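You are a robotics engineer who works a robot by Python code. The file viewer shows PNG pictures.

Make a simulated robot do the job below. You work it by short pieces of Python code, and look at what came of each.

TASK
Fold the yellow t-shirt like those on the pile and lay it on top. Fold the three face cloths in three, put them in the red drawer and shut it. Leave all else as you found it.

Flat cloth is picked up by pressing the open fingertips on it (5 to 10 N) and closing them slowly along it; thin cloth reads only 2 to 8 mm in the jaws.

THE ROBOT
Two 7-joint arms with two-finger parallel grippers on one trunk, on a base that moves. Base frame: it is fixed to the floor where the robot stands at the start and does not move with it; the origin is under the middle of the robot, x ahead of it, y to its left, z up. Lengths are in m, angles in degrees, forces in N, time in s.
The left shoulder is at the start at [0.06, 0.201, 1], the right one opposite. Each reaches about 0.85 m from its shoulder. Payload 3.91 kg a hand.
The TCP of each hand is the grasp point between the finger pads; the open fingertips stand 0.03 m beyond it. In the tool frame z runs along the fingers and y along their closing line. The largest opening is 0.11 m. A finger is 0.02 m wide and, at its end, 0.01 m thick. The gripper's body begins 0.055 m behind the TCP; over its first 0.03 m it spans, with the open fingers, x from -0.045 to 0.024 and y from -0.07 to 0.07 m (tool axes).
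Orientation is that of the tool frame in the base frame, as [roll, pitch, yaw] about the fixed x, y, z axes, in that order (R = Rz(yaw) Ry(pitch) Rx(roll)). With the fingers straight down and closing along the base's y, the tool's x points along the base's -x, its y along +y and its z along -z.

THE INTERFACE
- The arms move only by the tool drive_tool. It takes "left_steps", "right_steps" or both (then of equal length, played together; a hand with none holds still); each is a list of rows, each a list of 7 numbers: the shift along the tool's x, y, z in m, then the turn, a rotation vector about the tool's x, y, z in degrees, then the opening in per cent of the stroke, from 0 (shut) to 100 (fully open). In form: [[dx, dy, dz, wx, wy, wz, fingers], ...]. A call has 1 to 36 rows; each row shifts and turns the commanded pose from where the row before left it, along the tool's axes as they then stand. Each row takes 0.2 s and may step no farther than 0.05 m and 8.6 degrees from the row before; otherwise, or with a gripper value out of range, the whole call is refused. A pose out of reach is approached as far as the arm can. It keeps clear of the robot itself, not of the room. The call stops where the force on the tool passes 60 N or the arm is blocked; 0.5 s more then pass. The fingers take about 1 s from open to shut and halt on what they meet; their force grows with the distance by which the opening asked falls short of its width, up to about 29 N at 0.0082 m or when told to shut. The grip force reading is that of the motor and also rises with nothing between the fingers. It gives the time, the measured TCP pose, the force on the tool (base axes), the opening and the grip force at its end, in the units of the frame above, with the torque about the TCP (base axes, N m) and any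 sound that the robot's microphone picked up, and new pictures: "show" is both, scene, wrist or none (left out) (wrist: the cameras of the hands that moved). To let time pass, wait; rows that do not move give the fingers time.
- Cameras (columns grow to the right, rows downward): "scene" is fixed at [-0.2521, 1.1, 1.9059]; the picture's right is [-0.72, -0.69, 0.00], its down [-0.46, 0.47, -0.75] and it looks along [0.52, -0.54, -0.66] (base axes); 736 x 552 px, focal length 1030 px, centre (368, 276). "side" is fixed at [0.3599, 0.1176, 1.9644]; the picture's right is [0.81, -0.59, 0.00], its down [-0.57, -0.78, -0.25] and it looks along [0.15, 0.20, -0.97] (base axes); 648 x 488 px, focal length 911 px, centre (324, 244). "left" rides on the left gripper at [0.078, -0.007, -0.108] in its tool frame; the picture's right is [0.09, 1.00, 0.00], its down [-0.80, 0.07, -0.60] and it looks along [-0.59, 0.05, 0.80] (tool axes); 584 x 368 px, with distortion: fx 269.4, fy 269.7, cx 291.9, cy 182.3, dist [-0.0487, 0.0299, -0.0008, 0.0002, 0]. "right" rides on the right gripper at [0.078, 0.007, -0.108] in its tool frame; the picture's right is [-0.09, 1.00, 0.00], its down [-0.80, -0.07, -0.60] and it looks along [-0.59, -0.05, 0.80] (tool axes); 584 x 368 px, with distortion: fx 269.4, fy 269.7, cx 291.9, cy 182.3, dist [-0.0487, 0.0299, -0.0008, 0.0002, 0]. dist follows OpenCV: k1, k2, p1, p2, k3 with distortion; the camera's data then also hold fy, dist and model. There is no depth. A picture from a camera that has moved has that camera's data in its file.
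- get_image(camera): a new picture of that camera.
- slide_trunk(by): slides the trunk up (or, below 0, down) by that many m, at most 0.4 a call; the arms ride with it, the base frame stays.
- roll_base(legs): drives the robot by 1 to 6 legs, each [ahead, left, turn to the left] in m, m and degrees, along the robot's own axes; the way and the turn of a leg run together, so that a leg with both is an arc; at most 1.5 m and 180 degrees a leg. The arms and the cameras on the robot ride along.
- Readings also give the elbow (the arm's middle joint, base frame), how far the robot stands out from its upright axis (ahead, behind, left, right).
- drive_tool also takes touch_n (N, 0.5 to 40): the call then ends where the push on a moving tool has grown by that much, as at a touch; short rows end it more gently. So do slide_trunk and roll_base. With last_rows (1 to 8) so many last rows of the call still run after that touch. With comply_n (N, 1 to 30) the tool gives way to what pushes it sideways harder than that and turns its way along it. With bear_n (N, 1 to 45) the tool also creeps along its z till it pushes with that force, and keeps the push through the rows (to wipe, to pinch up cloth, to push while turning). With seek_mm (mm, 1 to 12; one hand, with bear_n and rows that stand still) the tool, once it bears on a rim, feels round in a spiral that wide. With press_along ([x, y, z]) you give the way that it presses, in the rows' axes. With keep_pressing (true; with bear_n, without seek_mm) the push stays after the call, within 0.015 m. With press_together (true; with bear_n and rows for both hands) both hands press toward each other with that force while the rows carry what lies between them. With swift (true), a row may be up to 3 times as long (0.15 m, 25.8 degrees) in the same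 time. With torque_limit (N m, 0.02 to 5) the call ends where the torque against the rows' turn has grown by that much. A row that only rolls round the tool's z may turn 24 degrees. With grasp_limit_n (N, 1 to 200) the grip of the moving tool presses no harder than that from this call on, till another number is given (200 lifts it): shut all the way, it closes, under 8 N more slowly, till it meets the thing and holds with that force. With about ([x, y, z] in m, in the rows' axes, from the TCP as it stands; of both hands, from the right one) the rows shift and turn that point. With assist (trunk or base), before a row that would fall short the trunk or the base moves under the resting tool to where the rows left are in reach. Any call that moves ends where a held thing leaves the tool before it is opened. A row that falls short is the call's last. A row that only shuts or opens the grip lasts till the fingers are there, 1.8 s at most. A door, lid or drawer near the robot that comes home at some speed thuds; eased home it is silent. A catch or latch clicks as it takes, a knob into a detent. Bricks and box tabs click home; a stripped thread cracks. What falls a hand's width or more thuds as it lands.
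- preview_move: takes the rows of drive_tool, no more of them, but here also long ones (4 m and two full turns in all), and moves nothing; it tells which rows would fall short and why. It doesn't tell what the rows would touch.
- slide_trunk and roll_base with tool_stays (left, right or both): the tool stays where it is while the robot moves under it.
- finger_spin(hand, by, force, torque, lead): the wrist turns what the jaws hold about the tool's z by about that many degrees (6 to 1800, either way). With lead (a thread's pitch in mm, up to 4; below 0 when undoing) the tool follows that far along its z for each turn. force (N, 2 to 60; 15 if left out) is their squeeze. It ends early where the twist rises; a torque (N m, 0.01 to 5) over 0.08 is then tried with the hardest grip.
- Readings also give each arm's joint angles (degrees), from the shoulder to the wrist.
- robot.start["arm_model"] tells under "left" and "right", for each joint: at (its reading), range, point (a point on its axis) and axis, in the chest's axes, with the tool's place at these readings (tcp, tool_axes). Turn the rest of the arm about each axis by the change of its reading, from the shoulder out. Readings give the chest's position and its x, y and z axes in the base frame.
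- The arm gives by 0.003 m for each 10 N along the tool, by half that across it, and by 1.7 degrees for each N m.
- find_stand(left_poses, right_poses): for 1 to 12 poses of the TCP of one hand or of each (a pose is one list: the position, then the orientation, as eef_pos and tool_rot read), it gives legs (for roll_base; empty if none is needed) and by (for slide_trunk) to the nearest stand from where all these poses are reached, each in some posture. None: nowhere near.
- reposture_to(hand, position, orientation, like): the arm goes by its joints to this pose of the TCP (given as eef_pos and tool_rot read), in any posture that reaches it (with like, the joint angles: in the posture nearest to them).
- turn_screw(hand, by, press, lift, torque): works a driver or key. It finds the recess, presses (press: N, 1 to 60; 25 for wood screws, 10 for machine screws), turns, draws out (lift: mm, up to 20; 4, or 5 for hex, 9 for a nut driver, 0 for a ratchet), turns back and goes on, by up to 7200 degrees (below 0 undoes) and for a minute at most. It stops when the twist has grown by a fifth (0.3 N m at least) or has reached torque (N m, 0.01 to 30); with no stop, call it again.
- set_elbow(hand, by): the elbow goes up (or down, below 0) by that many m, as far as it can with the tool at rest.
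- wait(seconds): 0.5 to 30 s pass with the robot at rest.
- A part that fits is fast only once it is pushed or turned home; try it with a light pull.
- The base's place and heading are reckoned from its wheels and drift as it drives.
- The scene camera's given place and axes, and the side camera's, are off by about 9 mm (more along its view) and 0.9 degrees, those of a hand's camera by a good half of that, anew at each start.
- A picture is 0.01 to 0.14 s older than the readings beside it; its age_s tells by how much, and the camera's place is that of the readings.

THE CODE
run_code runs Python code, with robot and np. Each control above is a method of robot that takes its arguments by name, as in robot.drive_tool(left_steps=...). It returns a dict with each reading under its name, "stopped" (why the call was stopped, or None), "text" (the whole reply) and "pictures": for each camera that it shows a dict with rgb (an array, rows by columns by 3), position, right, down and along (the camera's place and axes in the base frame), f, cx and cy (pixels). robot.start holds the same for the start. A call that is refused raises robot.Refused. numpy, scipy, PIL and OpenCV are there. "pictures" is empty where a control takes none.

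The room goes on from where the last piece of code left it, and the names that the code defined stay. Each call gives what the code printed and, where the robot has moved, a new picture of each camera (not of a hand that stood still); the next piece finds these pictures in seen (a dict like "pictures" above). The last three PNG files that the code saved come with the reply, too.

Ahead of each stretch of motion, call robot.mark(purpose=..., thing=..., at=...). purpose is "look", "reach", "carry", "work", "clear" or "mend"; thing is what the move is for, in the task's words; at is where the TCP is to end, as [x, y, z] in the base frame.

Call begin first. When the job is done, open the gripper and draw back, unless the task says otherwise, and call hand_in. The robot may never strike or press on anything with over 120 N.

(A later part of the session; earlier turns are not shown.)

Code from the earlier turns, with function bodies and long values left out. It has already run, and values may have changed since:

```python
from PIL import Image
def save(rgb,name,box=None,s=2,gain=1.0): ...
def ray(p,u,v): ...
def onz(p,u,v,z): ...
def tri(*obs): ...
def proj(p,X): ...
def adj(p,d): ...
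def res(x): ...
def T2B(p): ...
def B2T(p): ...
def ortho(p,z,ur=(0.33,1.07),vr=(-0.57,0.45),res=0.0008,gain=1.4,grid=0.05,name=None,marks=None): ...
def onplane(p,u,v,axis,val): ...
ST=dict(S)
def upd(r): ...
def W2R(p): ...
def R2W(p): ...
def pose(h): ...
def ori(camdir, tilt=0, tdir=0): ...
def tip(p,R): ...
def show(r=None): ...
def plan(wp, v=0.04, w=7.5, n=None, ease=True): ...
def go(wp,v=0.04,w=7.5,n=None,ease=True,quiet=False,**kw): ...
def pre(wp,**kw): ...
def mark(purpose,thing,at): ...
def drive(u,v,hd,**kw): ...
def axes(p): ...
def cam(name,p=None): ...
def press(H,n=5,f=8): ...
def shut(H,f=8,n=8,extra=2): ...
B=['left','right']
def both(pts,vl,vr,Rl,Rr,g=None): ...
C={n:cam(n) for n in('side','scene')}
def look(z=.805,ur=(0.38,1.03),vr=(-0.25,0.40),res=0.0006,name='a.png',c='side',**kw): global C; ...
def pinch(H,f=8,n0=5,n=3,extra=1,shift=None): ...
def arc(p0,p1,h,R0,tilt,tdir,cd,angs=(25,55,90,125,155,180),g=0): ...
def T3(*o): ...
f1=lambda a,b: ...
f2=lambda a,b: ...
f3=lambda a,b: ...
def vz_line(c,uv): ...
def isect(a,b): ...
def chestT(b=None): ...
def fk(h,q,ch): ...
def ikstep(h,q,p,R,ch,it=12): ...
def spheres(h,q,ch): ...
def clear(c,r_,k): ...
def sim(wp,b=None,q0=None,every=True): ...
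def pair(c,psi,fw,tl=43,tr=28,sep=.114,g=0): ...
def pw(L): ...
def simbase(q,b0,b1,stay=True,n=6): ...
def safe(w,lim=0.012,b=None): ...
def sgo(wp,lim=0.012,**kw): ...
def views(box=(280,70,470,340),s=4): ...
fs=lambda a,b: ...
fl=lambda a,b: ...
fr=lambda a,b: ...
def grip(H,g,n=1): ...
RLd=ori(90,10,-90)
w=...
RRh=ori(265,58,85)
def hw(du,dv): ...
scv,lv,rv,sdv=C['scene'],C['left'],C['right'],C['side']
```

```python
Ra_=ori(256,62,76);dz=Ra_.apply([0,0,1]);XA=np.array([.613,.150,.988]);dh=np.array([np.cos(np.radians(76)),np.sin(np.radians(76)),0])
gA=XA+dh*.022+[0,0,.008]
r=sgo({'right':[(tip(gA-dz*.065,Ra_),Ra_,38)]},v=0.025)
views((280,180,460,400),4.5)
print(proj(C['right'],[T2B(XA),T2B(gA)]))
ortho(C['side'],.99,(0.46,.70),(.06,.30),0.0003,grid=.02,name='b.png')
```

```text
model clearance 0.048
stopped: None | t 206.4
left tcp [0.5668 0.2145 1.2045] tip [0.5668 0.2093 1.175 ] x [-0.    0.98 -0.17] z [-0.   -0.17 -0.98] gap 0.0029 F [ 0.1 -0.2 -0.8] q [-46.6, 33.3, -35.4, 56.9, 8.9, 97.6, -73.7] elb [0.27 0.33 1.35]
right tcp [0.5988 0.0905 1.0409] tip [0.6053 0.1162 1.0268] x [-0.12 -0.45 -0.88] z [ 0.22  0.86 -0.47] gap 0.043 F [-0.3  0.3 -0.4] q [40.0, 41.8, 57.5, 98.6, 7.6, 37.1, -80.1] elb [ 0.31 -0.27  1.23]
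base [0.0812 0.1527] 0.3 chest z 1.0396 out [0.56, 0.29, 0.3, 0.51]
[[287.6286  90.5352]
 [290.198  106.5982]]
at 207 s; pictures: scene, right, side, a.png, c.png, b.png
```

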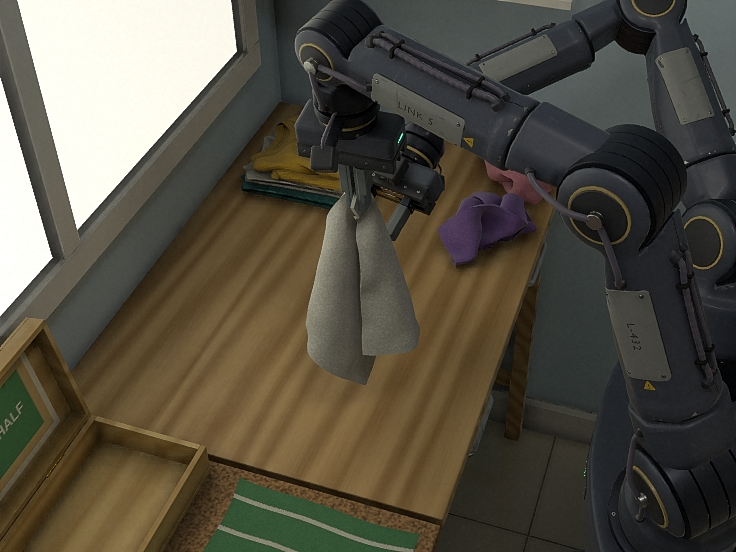

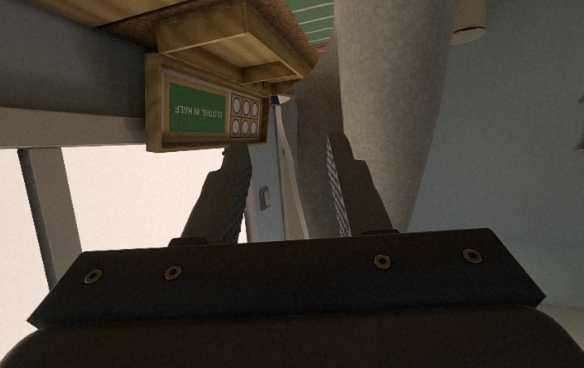

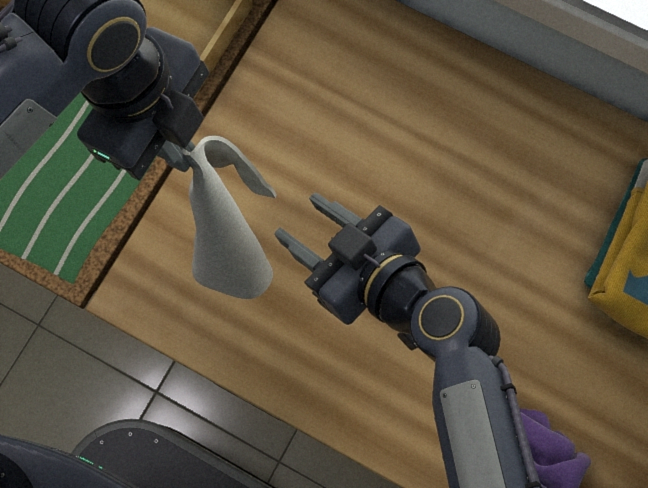

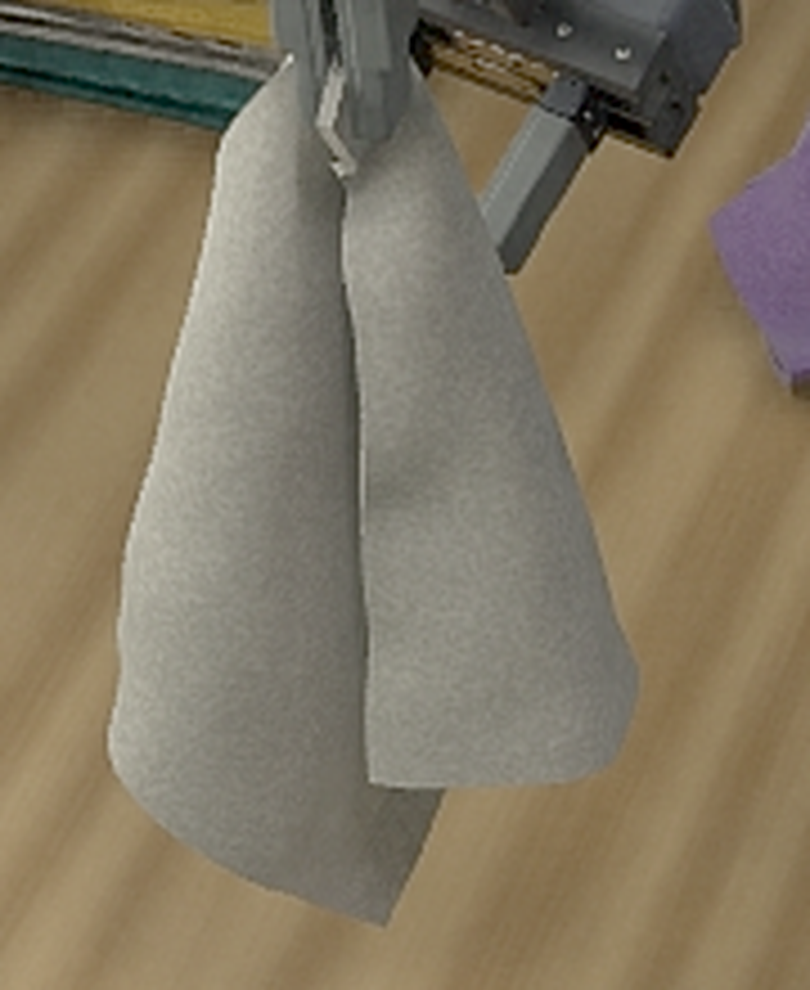

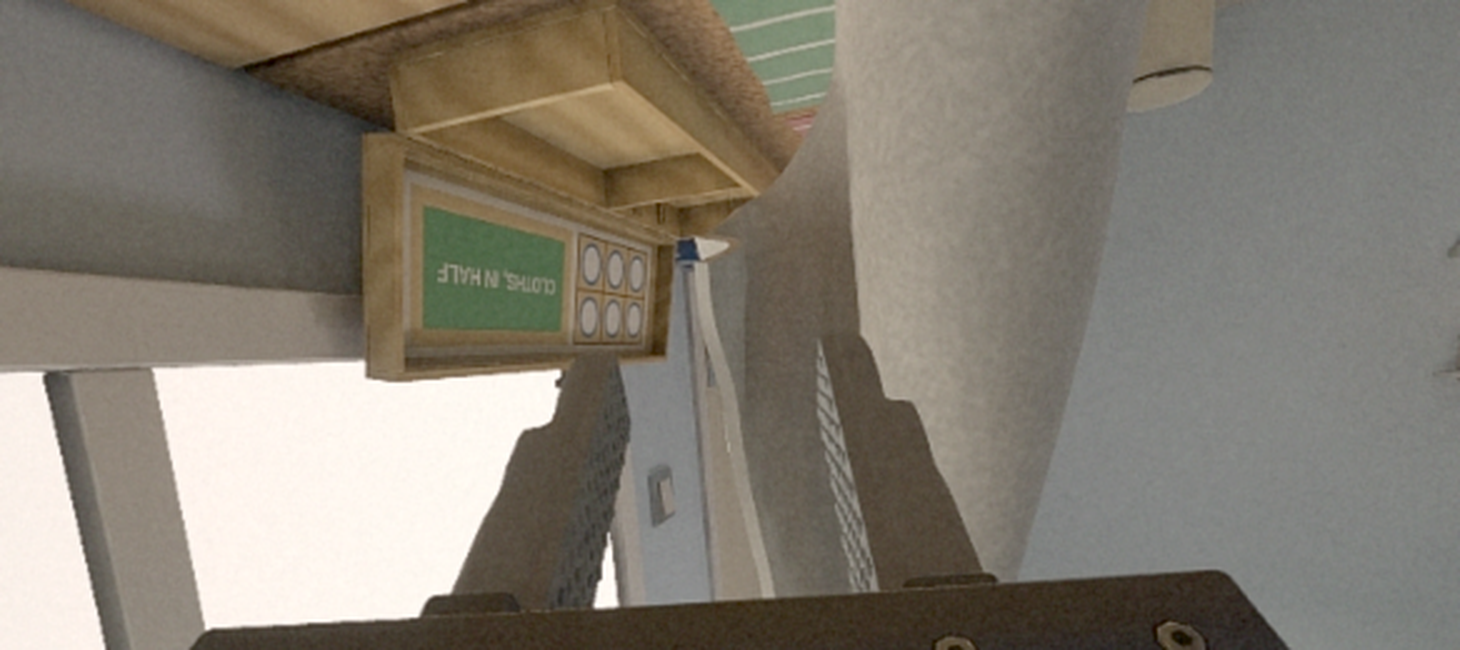

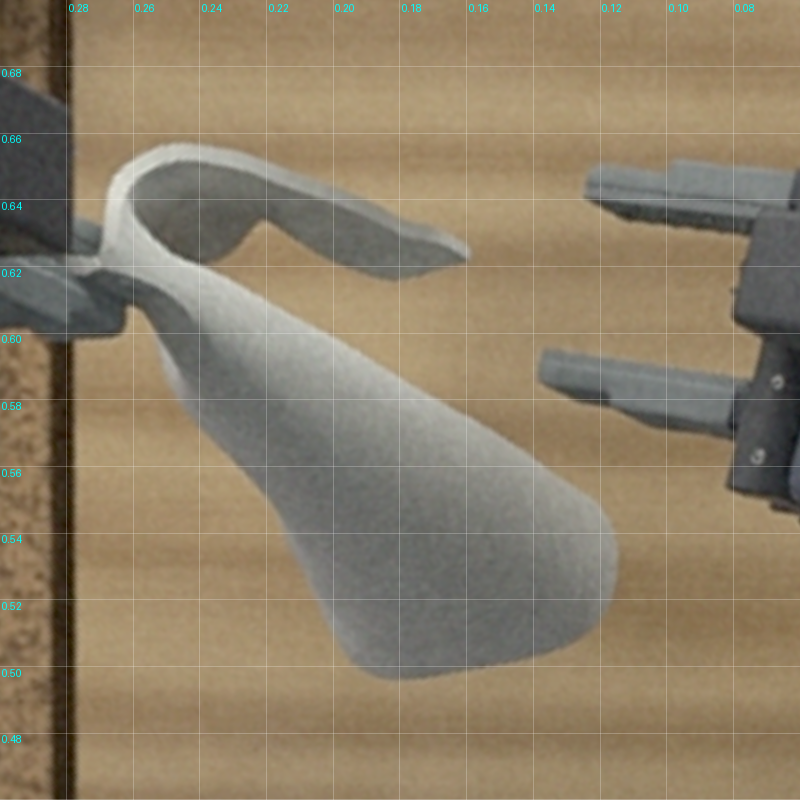

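```python
gA=np.array([.624,.183,1.000])
r=go({'right':[(tip(gA,Ra_),Ra_,38)]},v=0.018,quiet=True)
r=grip(['right'],0)
views((280,180,460,400),4.5)
ortho(C['side'],.99,(0.46,.70),(.06,.30),0.0003,grid=.02,name='b.png')
```

```text
gaps 0.0029 0.0031 grip 29.0 28.9 None
at 211 s; pictures: scene, right, side, a.png, c.png, b.png
```

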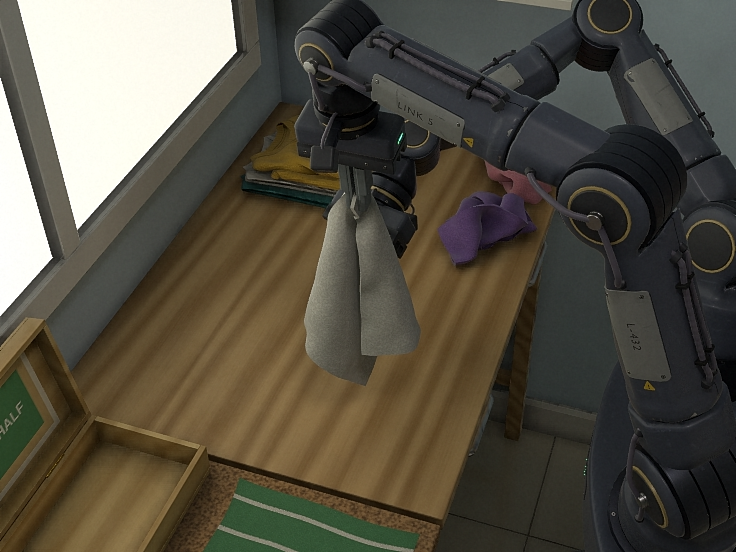

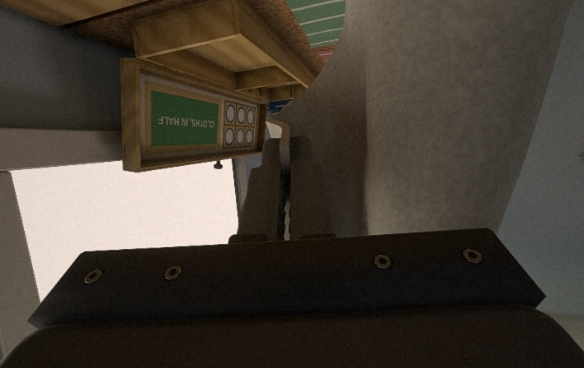

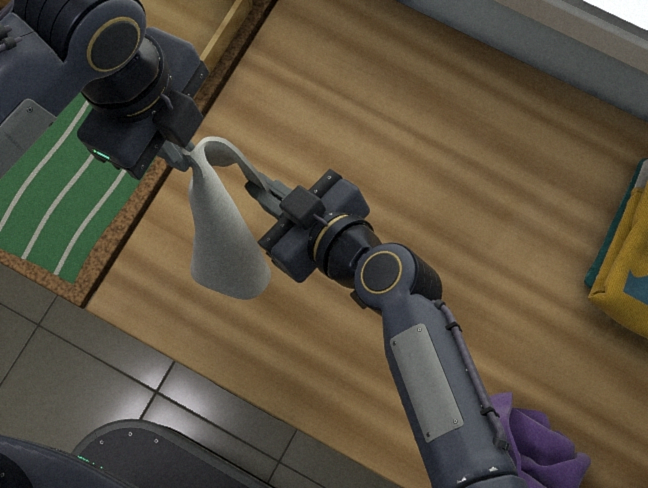

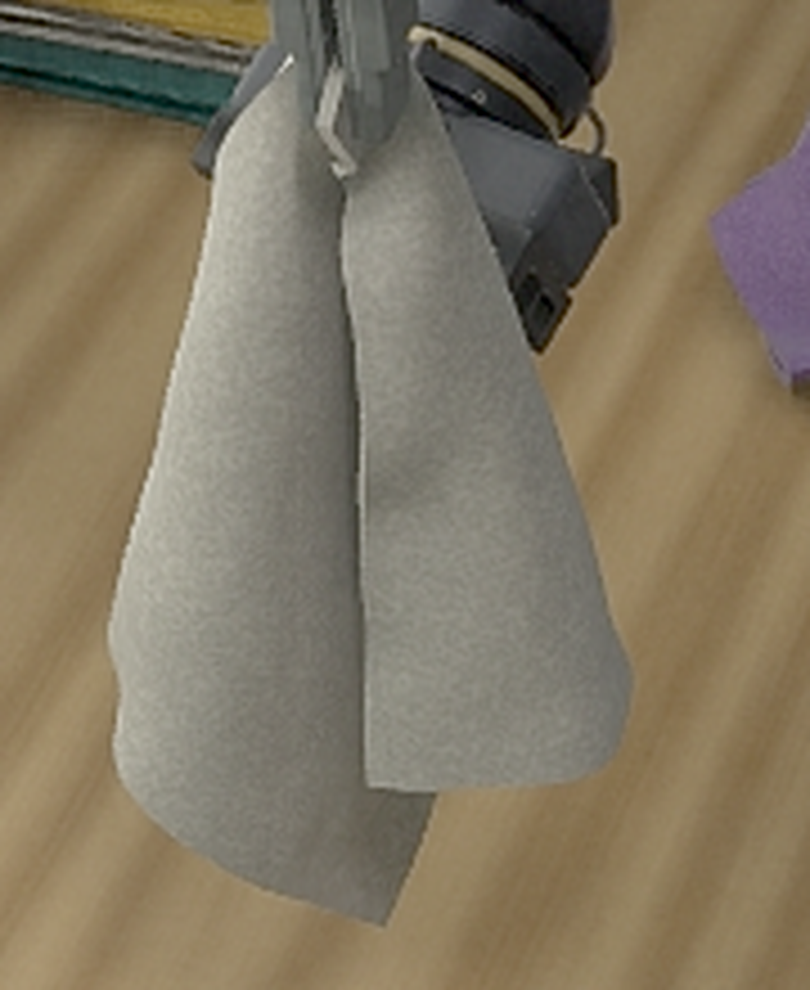

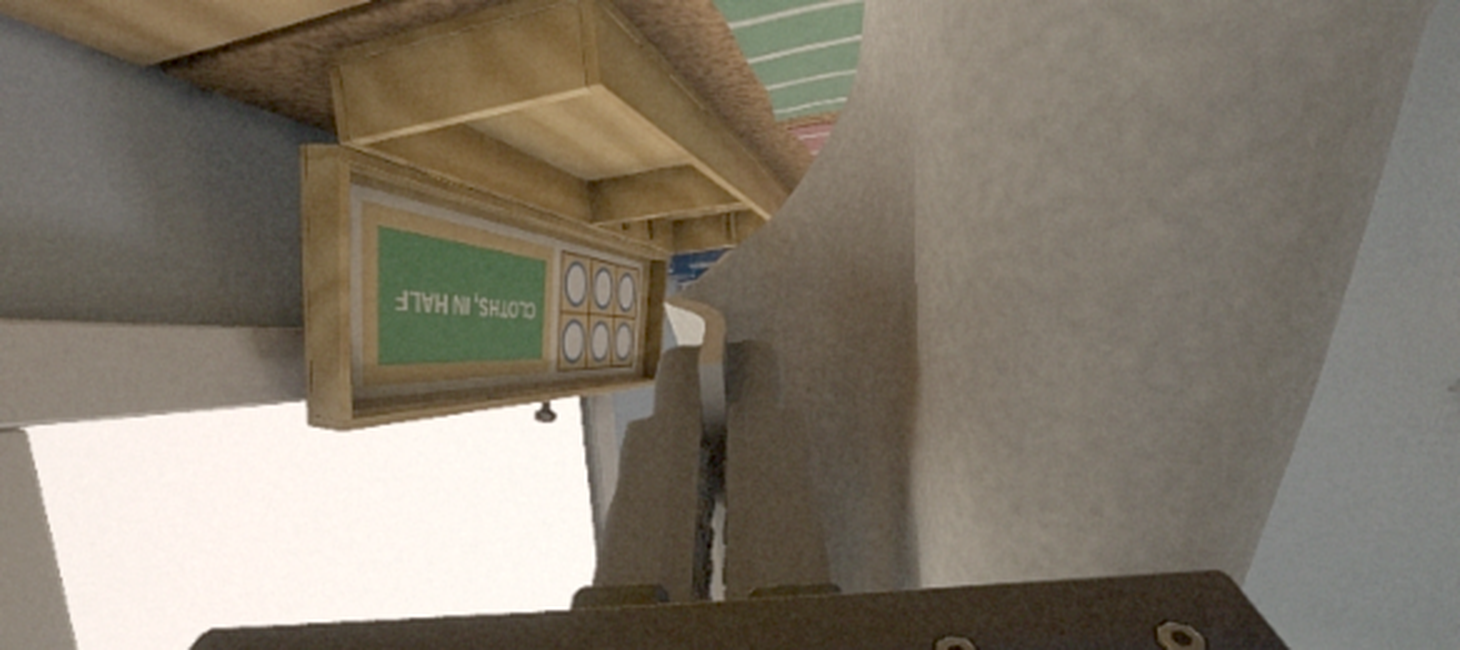

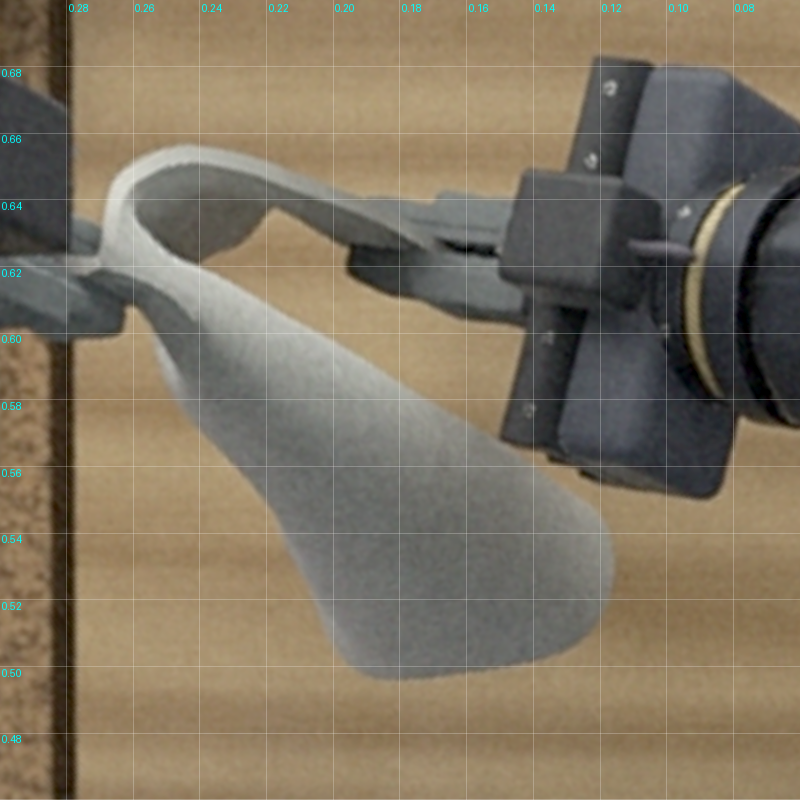

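```python
mark('work','white face cloth',[0.47,0.065,1.11])
RL=ori(90);RR_=ori(-90)
w={'left':[(tip([.54,.245,1.14],ori(90,5,-90)),ori(90,5,-90),0),(tip([.47,.26,1.08],RL),RL,0)],'right':[(tip([.57,.10,1.04],ori(265,32,85)),ori(265,32,85),0),(tip([.47,.062,1.08],RR_),RR_,0)]}
r=sgo(w,v=0.025)
views((330,180,530,450),4)
```

```text
model clearance 0.039
stopped: None | t 213.8
left tcp [0.4699 0.2604 1.1099] tip [0.4699 0.2602 1.0799] x [ 0.  1. -0.] z [ 0. -0. -1.] gap 0.0029 F [ 0.1 -0.  -0.3] q [-61.6, 17.3, -39.9, 95.1, -7.6, 79.1, -66.3] elb [0.19 0.39 1.37]
right tcp [0.4703 0.0607 1.1097] tip [0.4704 0.0608 1.0797] x [-0.   -1.   -0.01] z [ 0.    0.01 -1.  ] gap 0.0029 F [-0.2  0.3 -0.2] q [-1.1, 17.2, 36.5, 94.9, -26.0, 84.4, -46.6] elb [ 0.24 -0.15  1.34]
base [0.0812 0.1527] 0.3 chest z 1.0396 out [0.45, 0.29, 0.3, 0.39]
at 215 s; pictures: scene, right, left, side, a.png, b.png, c.png
```

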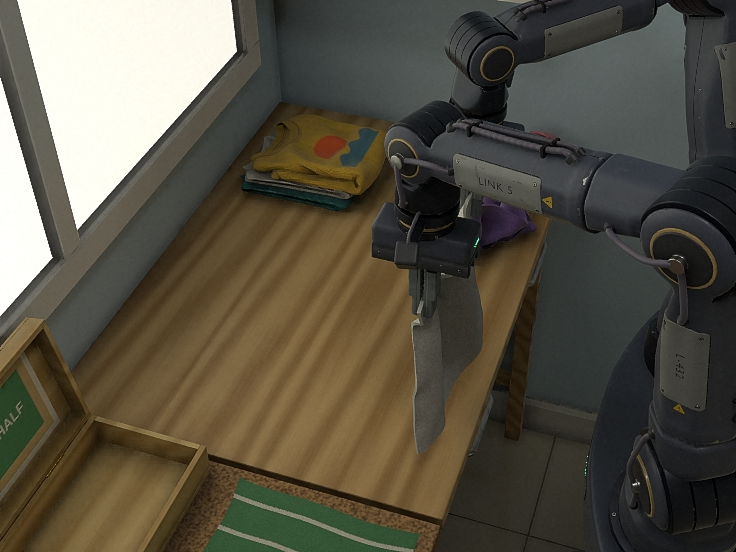

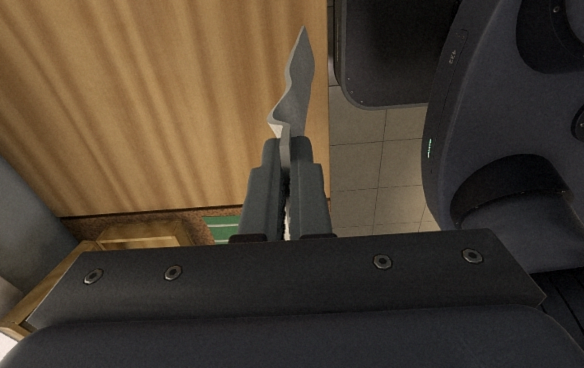

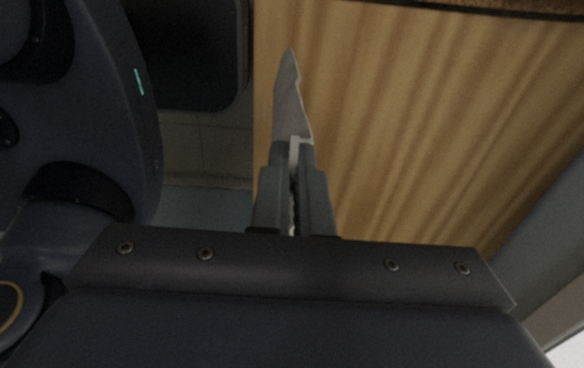

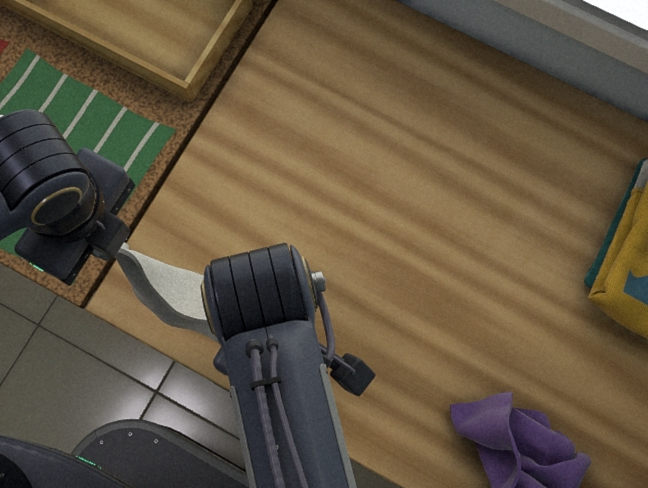

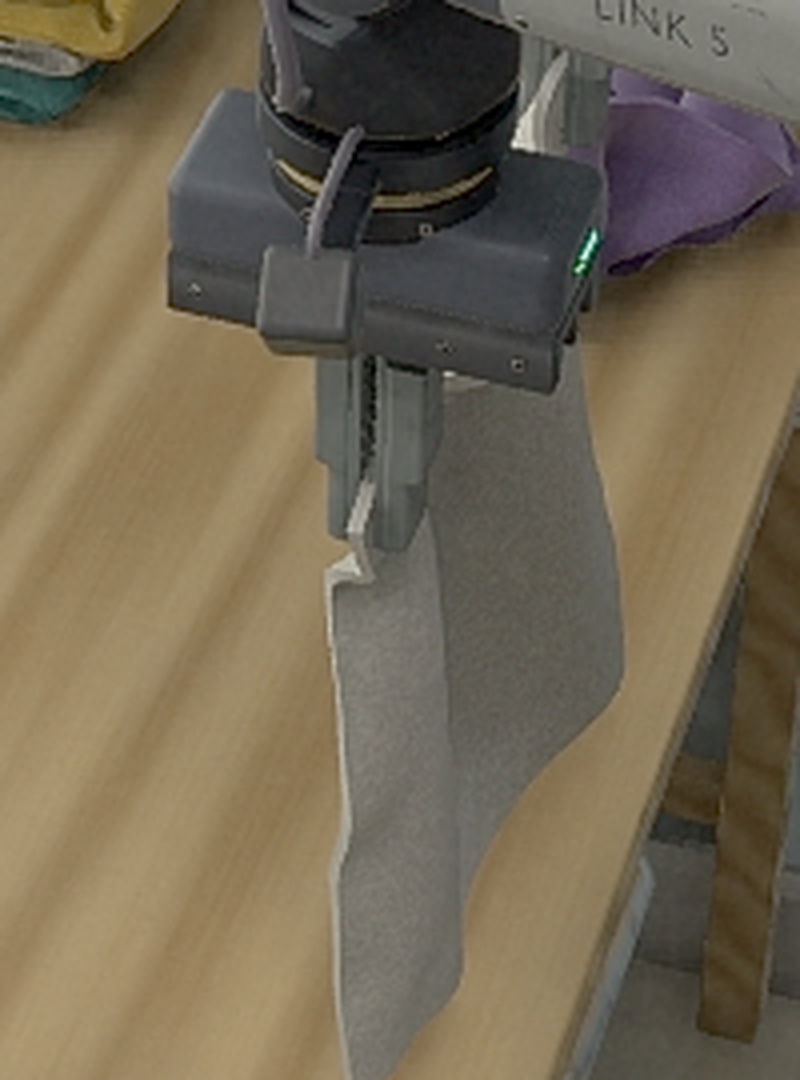

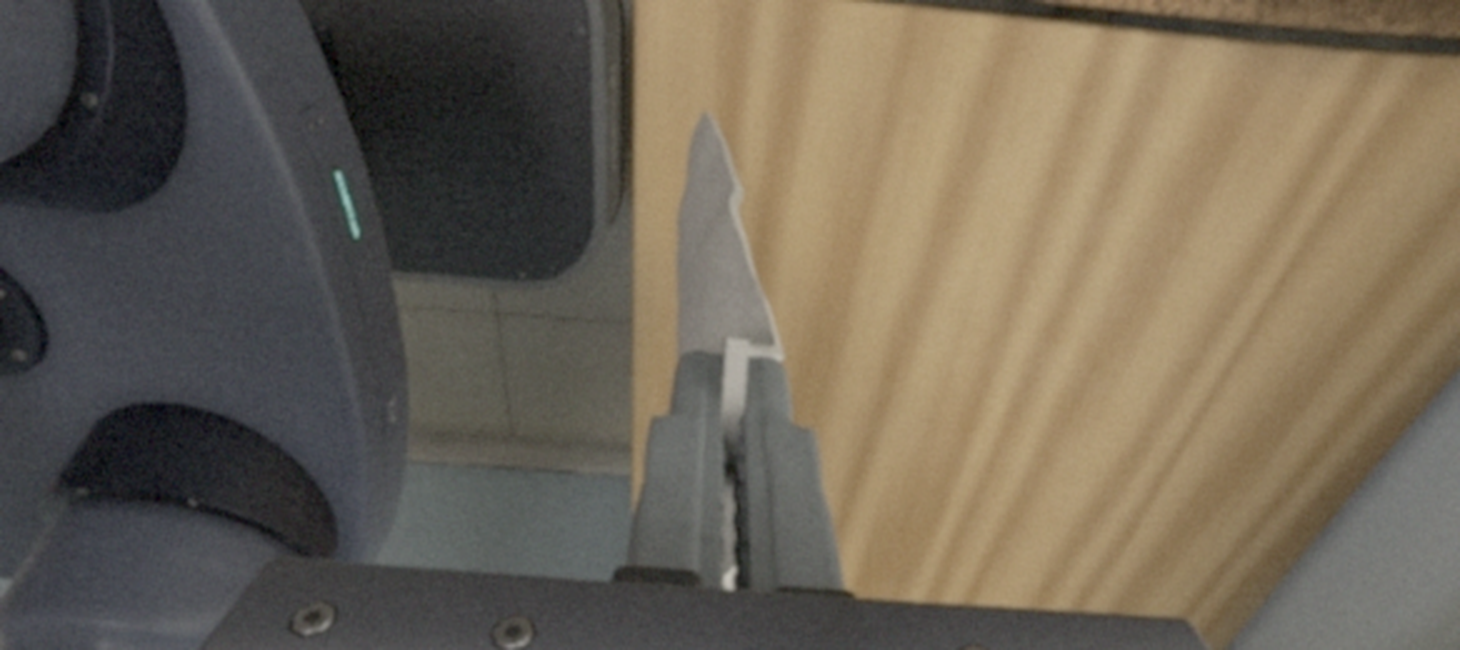

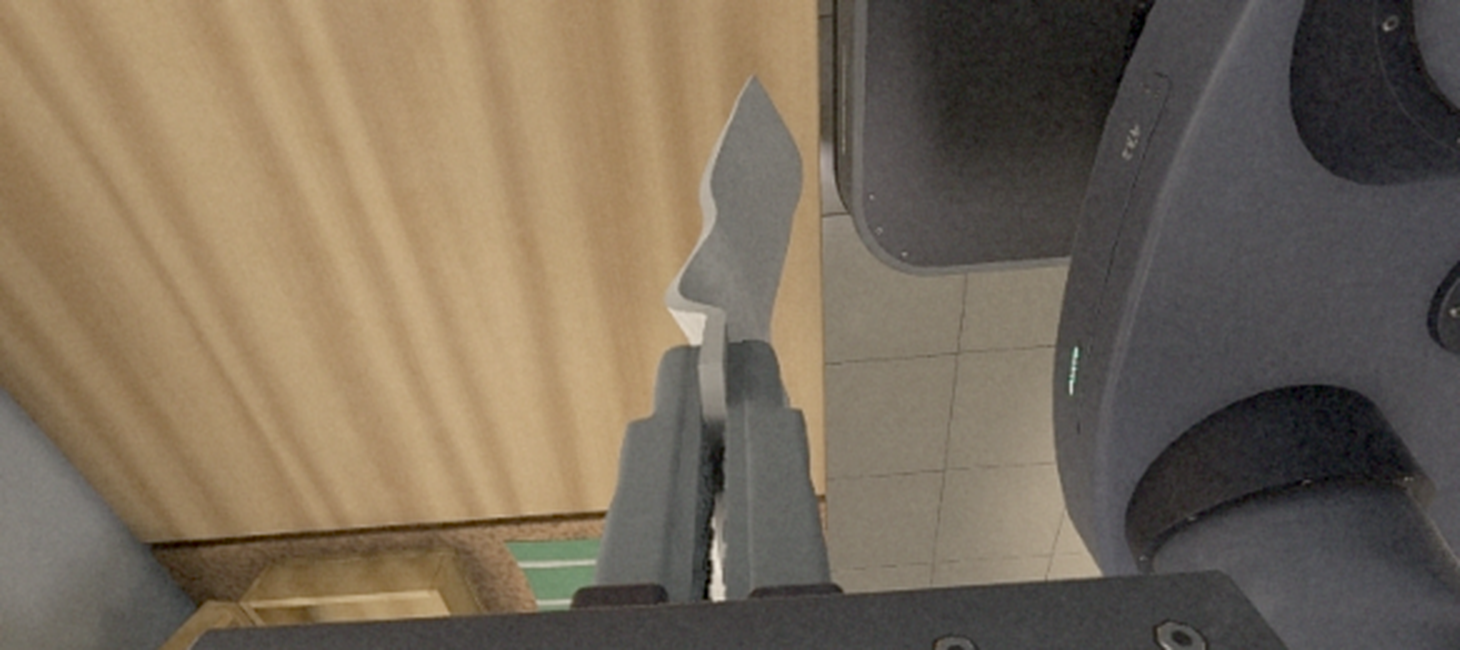

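```python
def tb(pts,vl,vr,tilt=None,g=0):
    out={'left':[],'right':[]}
    for i,(u,z) in enumerate(pts):
        t=tilt[i] if tilt else 0
        for h,cd,v_ in(('left',90,vl),('right',-90,vr)):
            R=ori(cd,abs(t),0 if t>=0 else 180);out[h].append((tip([u,v_,z],R),R,g))
    return out
r=sgo(tb([(.478,1.045),(.55,.99),(.665,.88),(.73,.818)],.266,.055),v=0.02)
look(.803,(0.40,0.85),(-0.05,0.36),0.0005)
```

```text
model clearance >0.07
stopped: None | t 221.6
left tcp [0.7291 0.2679 0.8478] tip [0.7291 0.268  0.8178] x [0. 1. 0.] z [-0.  0. -1.] gap 0.0029 F [ 0.1 -0.  -0.1] q [-20.1, 71.4, -29.4, 48.0, 8.4, 66.7, -84.9] elb [0.44 0.29 1.18]
right tcp [0.7297 0.0558 0.8477] tip [0.7297 0.0558 0.8177] x [ 0. -1. -0.] z [-0. -0. -1.] gap 0.0029 F [-0.2 -0.2  0.1] q [-1.1, 70.4, 22.1, 47.8, -42.8, 72.8, -63.6] elb [ 0.46 -0.08  1.15]
base [0.0812 0.1527] 0.3 chest z 1.0385 out [0.71, 0.29, 0.29, 0.31]
at 222 s; pictures: scene, right, left, side, a.png
```

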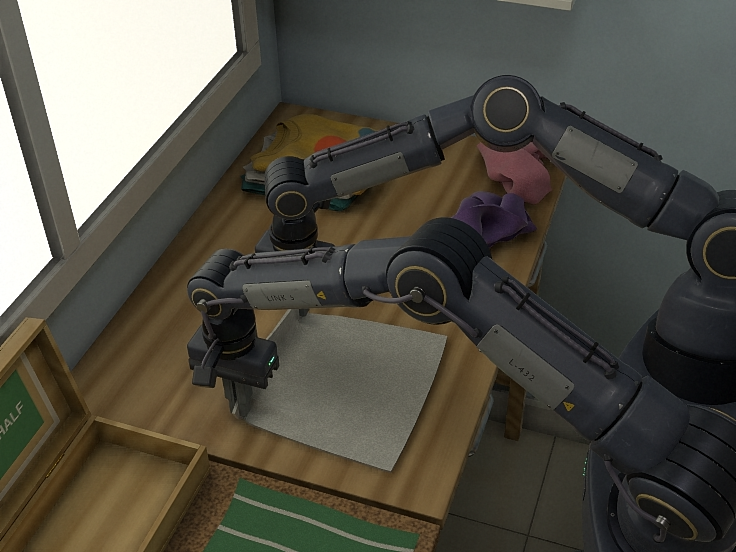

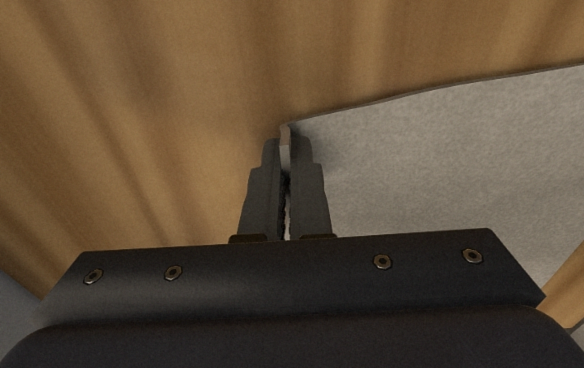

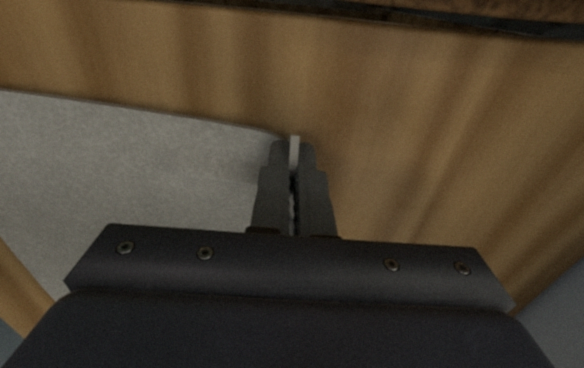

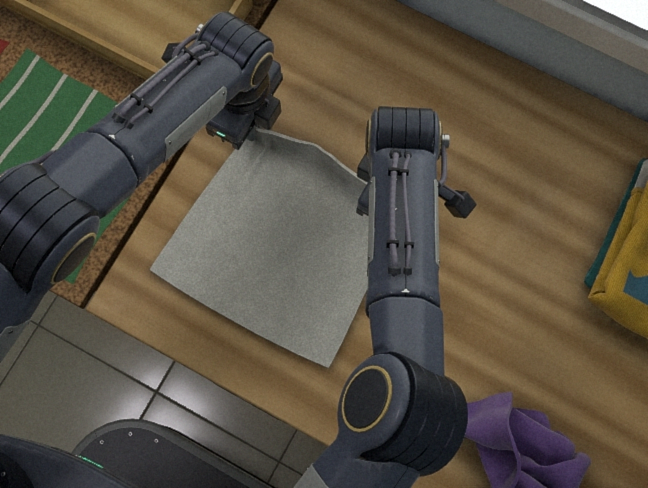

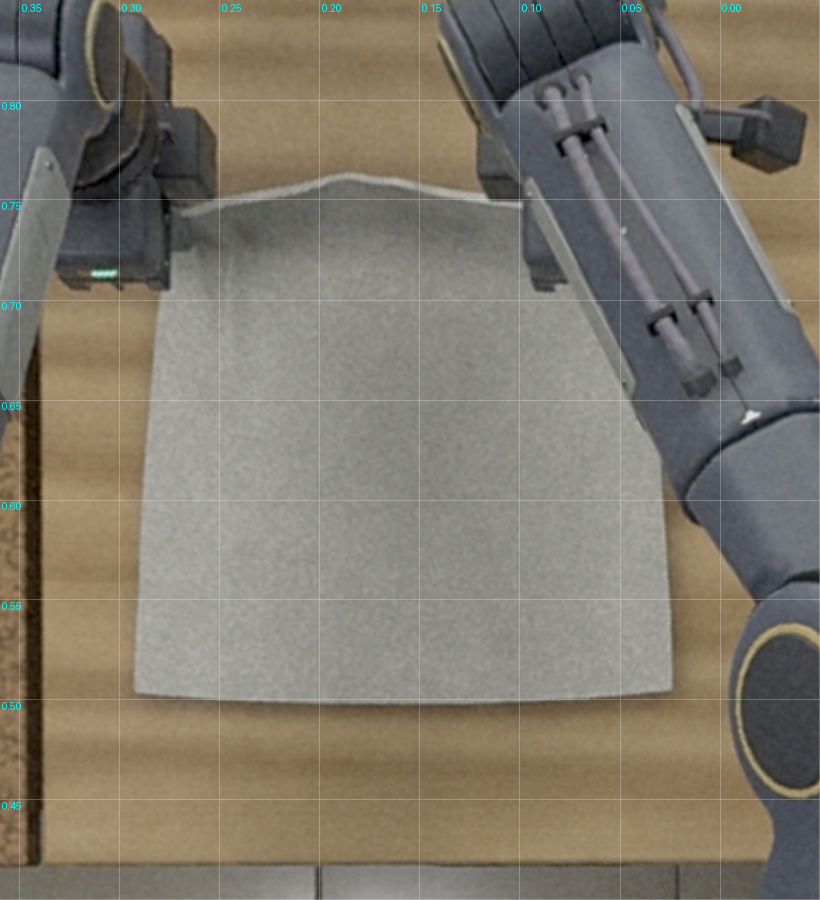

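```python
mark('work','white face cloth',[0.605,0.05,0.84])
r=sgo(tb([(.708,.843),(.678,.853),(.648,.843),(.624,.819)],.272,.049,[8,20,32,40]),v=0.012,w=6)
look(.81,(0.40,0.85),(-0.05,0.36),0.0005)
```

```text
model clearance >0.07
stopped: None | t 224.9
left tcp [0.6052 0.2718 0.8426] tip [0.6244 0.2719 0.8196] x [-0.  1.  0.] z [ 0.64  0.   -0.77] gap 0.0029 F [ 1.1 -0.9  1.4] q [-41.5, 54.5, -36.6, 116.0, 8.9, -16.6, -80.0] elb [0.35 0.25 1.29]
right tcp [0.6047 0.0492 0.8419] tip [0.6239 0.0493 0.8189] x [ 0.01 -1.    0.  ] z [ 0.64  0.   -0.77] gap 0.0029 F [-0.2  0.2  0. ] q [-11.2, 47.1, 1.6, 116.0, -129.6, 32.2, 40.2] elb [ 0.38 -0.08  1.27]
base [0.0812 0.1527] 0.3 chest z 1.0391 out [0.55, 0.29, 0.3, 0.3]
at 225 s; pictures: scene, right, left, side, a.png
```

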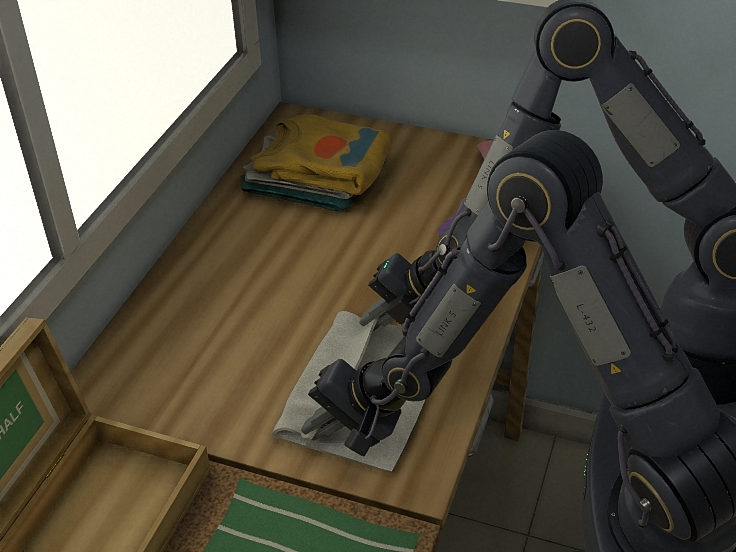

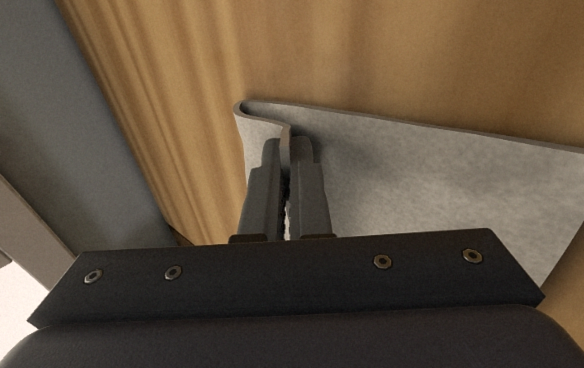

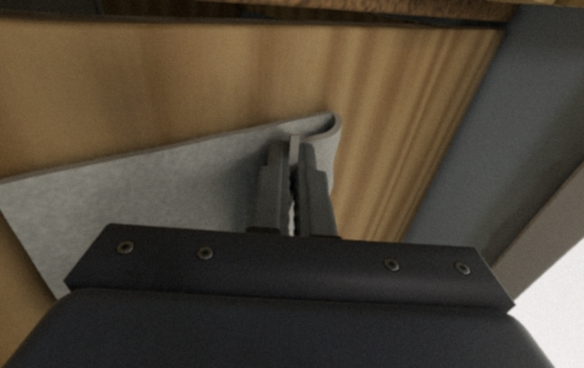

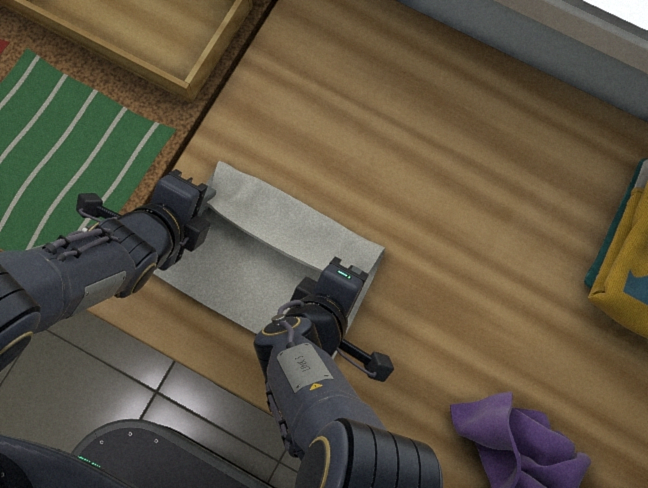

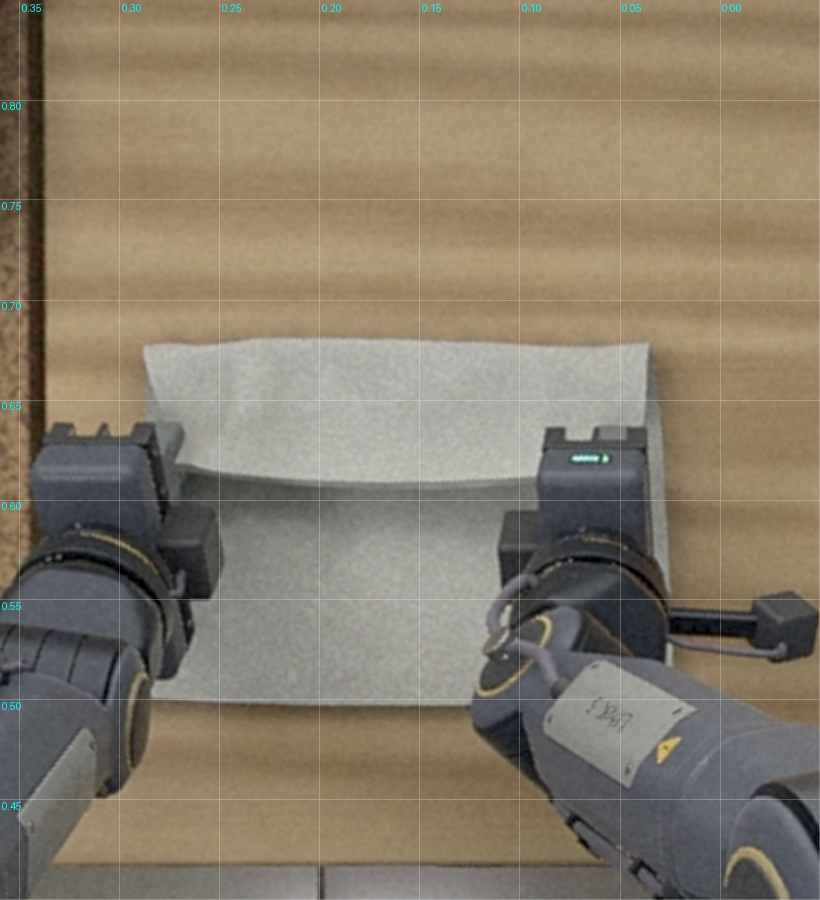

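```python
mark('reach','white face cloth',[0.514,0.04,0.835])
r=grip(B,17)
w=tb([(.602,.832),(.56,.852),(.522,.84)],.274,.045,[34,15,2],24)
w['left'].append((tip([.514,.277,.822],RL),RL,30));w['right'].append((tip([.514,.040,.822],RR_),RR_,30))
r=sgo(w,v=0.02)
look(.805,(0.40,0.85),(-0.05,0.36),0.0005)
def hv(name='b.png',z=.803,rad=.05):
    ims=[]
    for h in B:
        p,R=pose(h);t=p+.03*R.apply([0,0,1]);y=R.apply([0,1,0]);x_=R.apply([1,0,0]);g=ST[h+'_finger_gap']/2
        ims.append(ortho(cam(h),z,(t[0]-rad,t[0]+rad),(t[1]-rad,t[1]+rad),rad/300,gain=1.6,grid=.01,marks=[t+s*g*y+k*.01*x_ for s in(-1,1) for k in(-1,1)]))
    J=Image.new('RGB',(ims[0].width*2,ims[0].height));J.paste(ims[0],(0,0));J.paste(ims[1],(ims[0].width,0));J.save(name)
hv()
```

```text
gaps 0.0189 0.019 grip 0.0 0.0 None
model clearance >0.07
stopped: None | t 228.0
left tcp [0.5135 0.2763 0.8509] tip [0.5137 0.2761 0.8209] x [-0.    1.   -0.01] z [ 0.01 -0.01 -1.  ] gap 0.0329 F [-0.  -0.1  0. ] q [-38.4, 46.1, -33.9, 108.6, 7.5, 34.9, -83.8] elb [0.33 0.3  1.31]
right tcp [0.5135 0.0405 0.8516] tip [0.5137 0.0407 0.8216] x [ 0.   -1.   -0.01] z [ 0.01  0.01 -1.  ] gap 0.033 F [-0.2  0.1  0.1] q [-1.9, 41.3, 14.0, 108.8, -43.4, 44.0, -41.7] elb [ 0.36 -0.12  1.28]
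base [0.0812 0.1527] 0.3 chest z 1.039 out [0.49, 0.29, 0.3, 0.35]
at 228 s; pictures: scene, right, left, side, a.png, b.png
```

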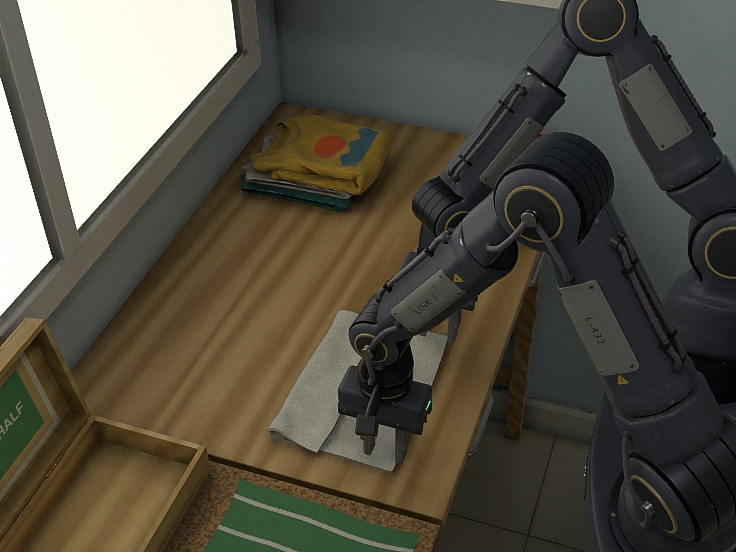

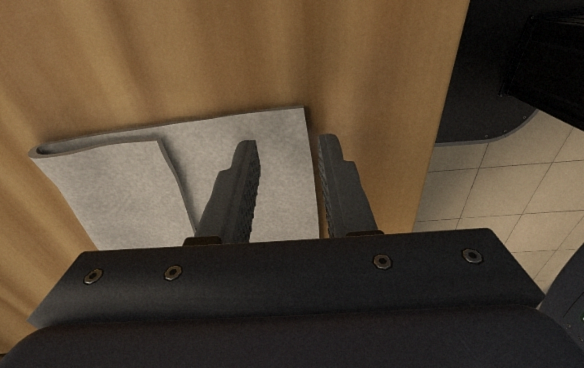

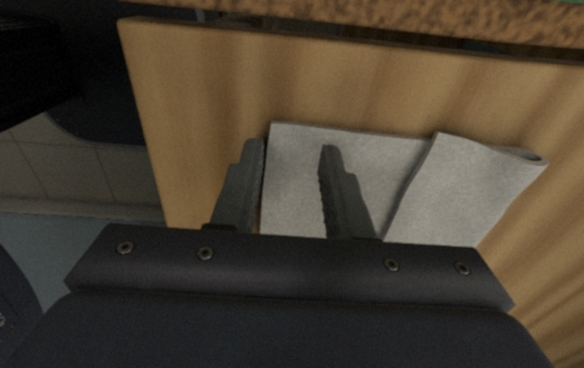

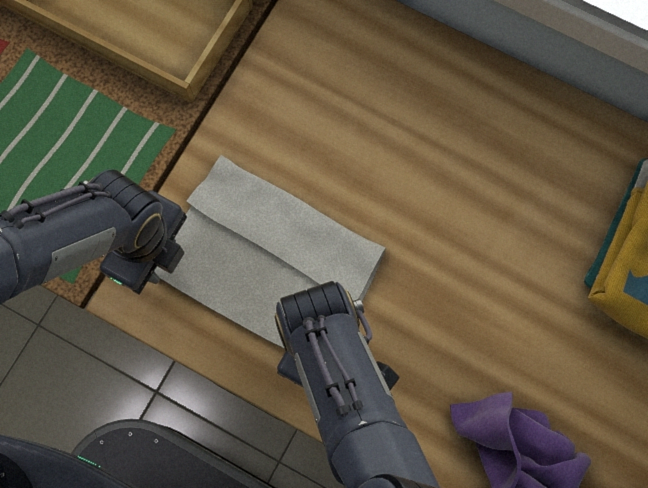

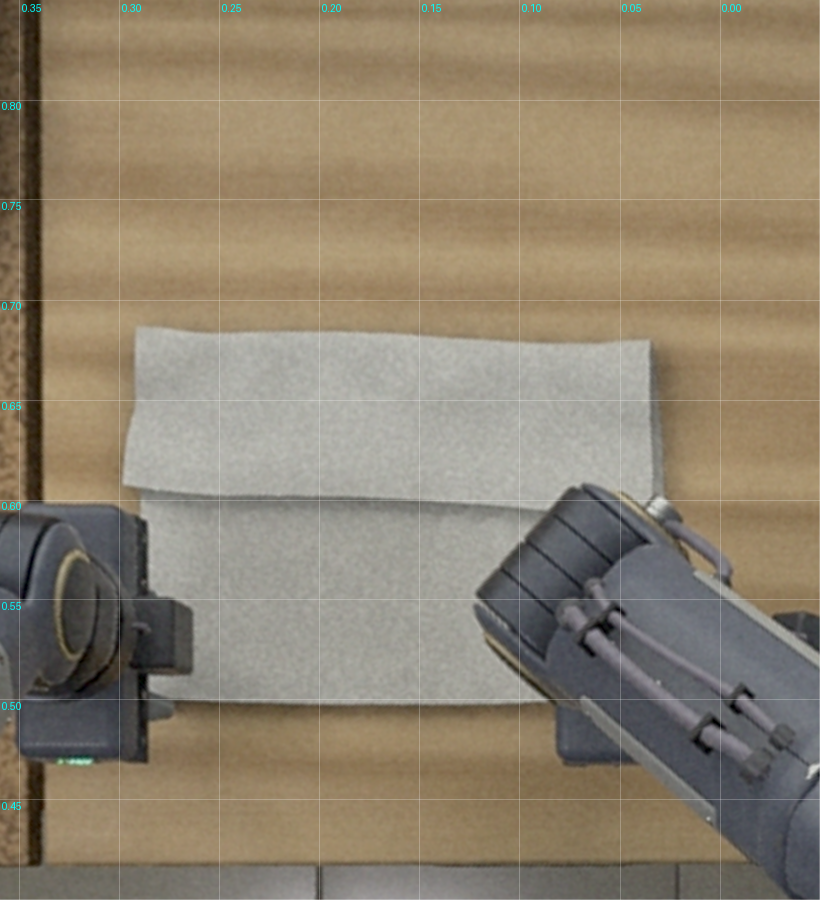

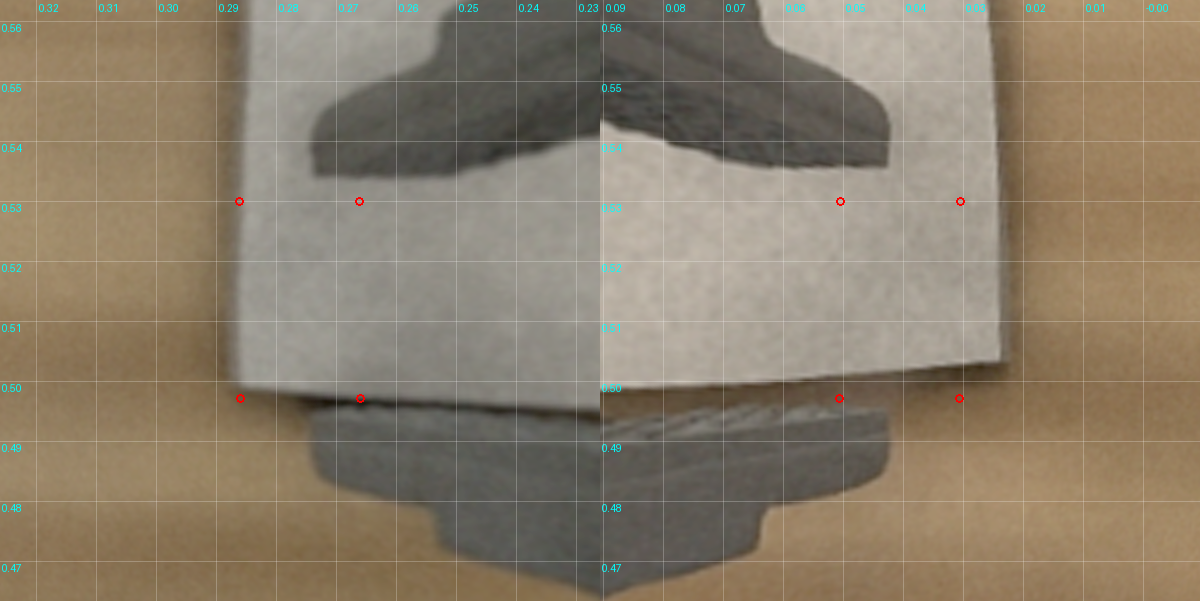

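```python
r=go({'left':[(tip([.5115,.273,.808],RL),RL,30)],'right':[(tip([.5145,.039,.808],RR_),RR_,30)]},v=0.012,quiet=True)
r=pinch(B,7,5,3)
look(.805,(0.40,0.85),(-0.05,0.36),0.0005)
```

```text
stopped: None | t 232.4
left tcp [0.5135 0.2728 0.8331] tip [0.5136 0.2728 0.8031] x [0. 1. 0.] z [ 0.  0. -1.] gap 0.0043 F [ 2.3 -1.   6.7] q [-37.1, 48.8, -32.4, 108.3, 7.8, 32.7, -83.6] elb [0.34 0.29 1.3 ]
right tcp [0.5159 0.0395 0.8332] tip [0.5161 0.0395 0.8032] x [-0. -1.  0.] z [ 0.01 -0.   -1.  ] gap 0.0043 F [ 1.3 -0.5  6.5] q [-2.3, 44.0, 12.3, 108.3, -45.3, 41.8, -40.3] elb [ 0.38 -0.12  1.27]
base [0.0812 0.1527] 0.3 chest z 1.0391 out [0.49, 0.29, 0.3, 0.35]
grip 29.2 29.0
at 232 s; pictures: scene, right, left, side, a.png
```

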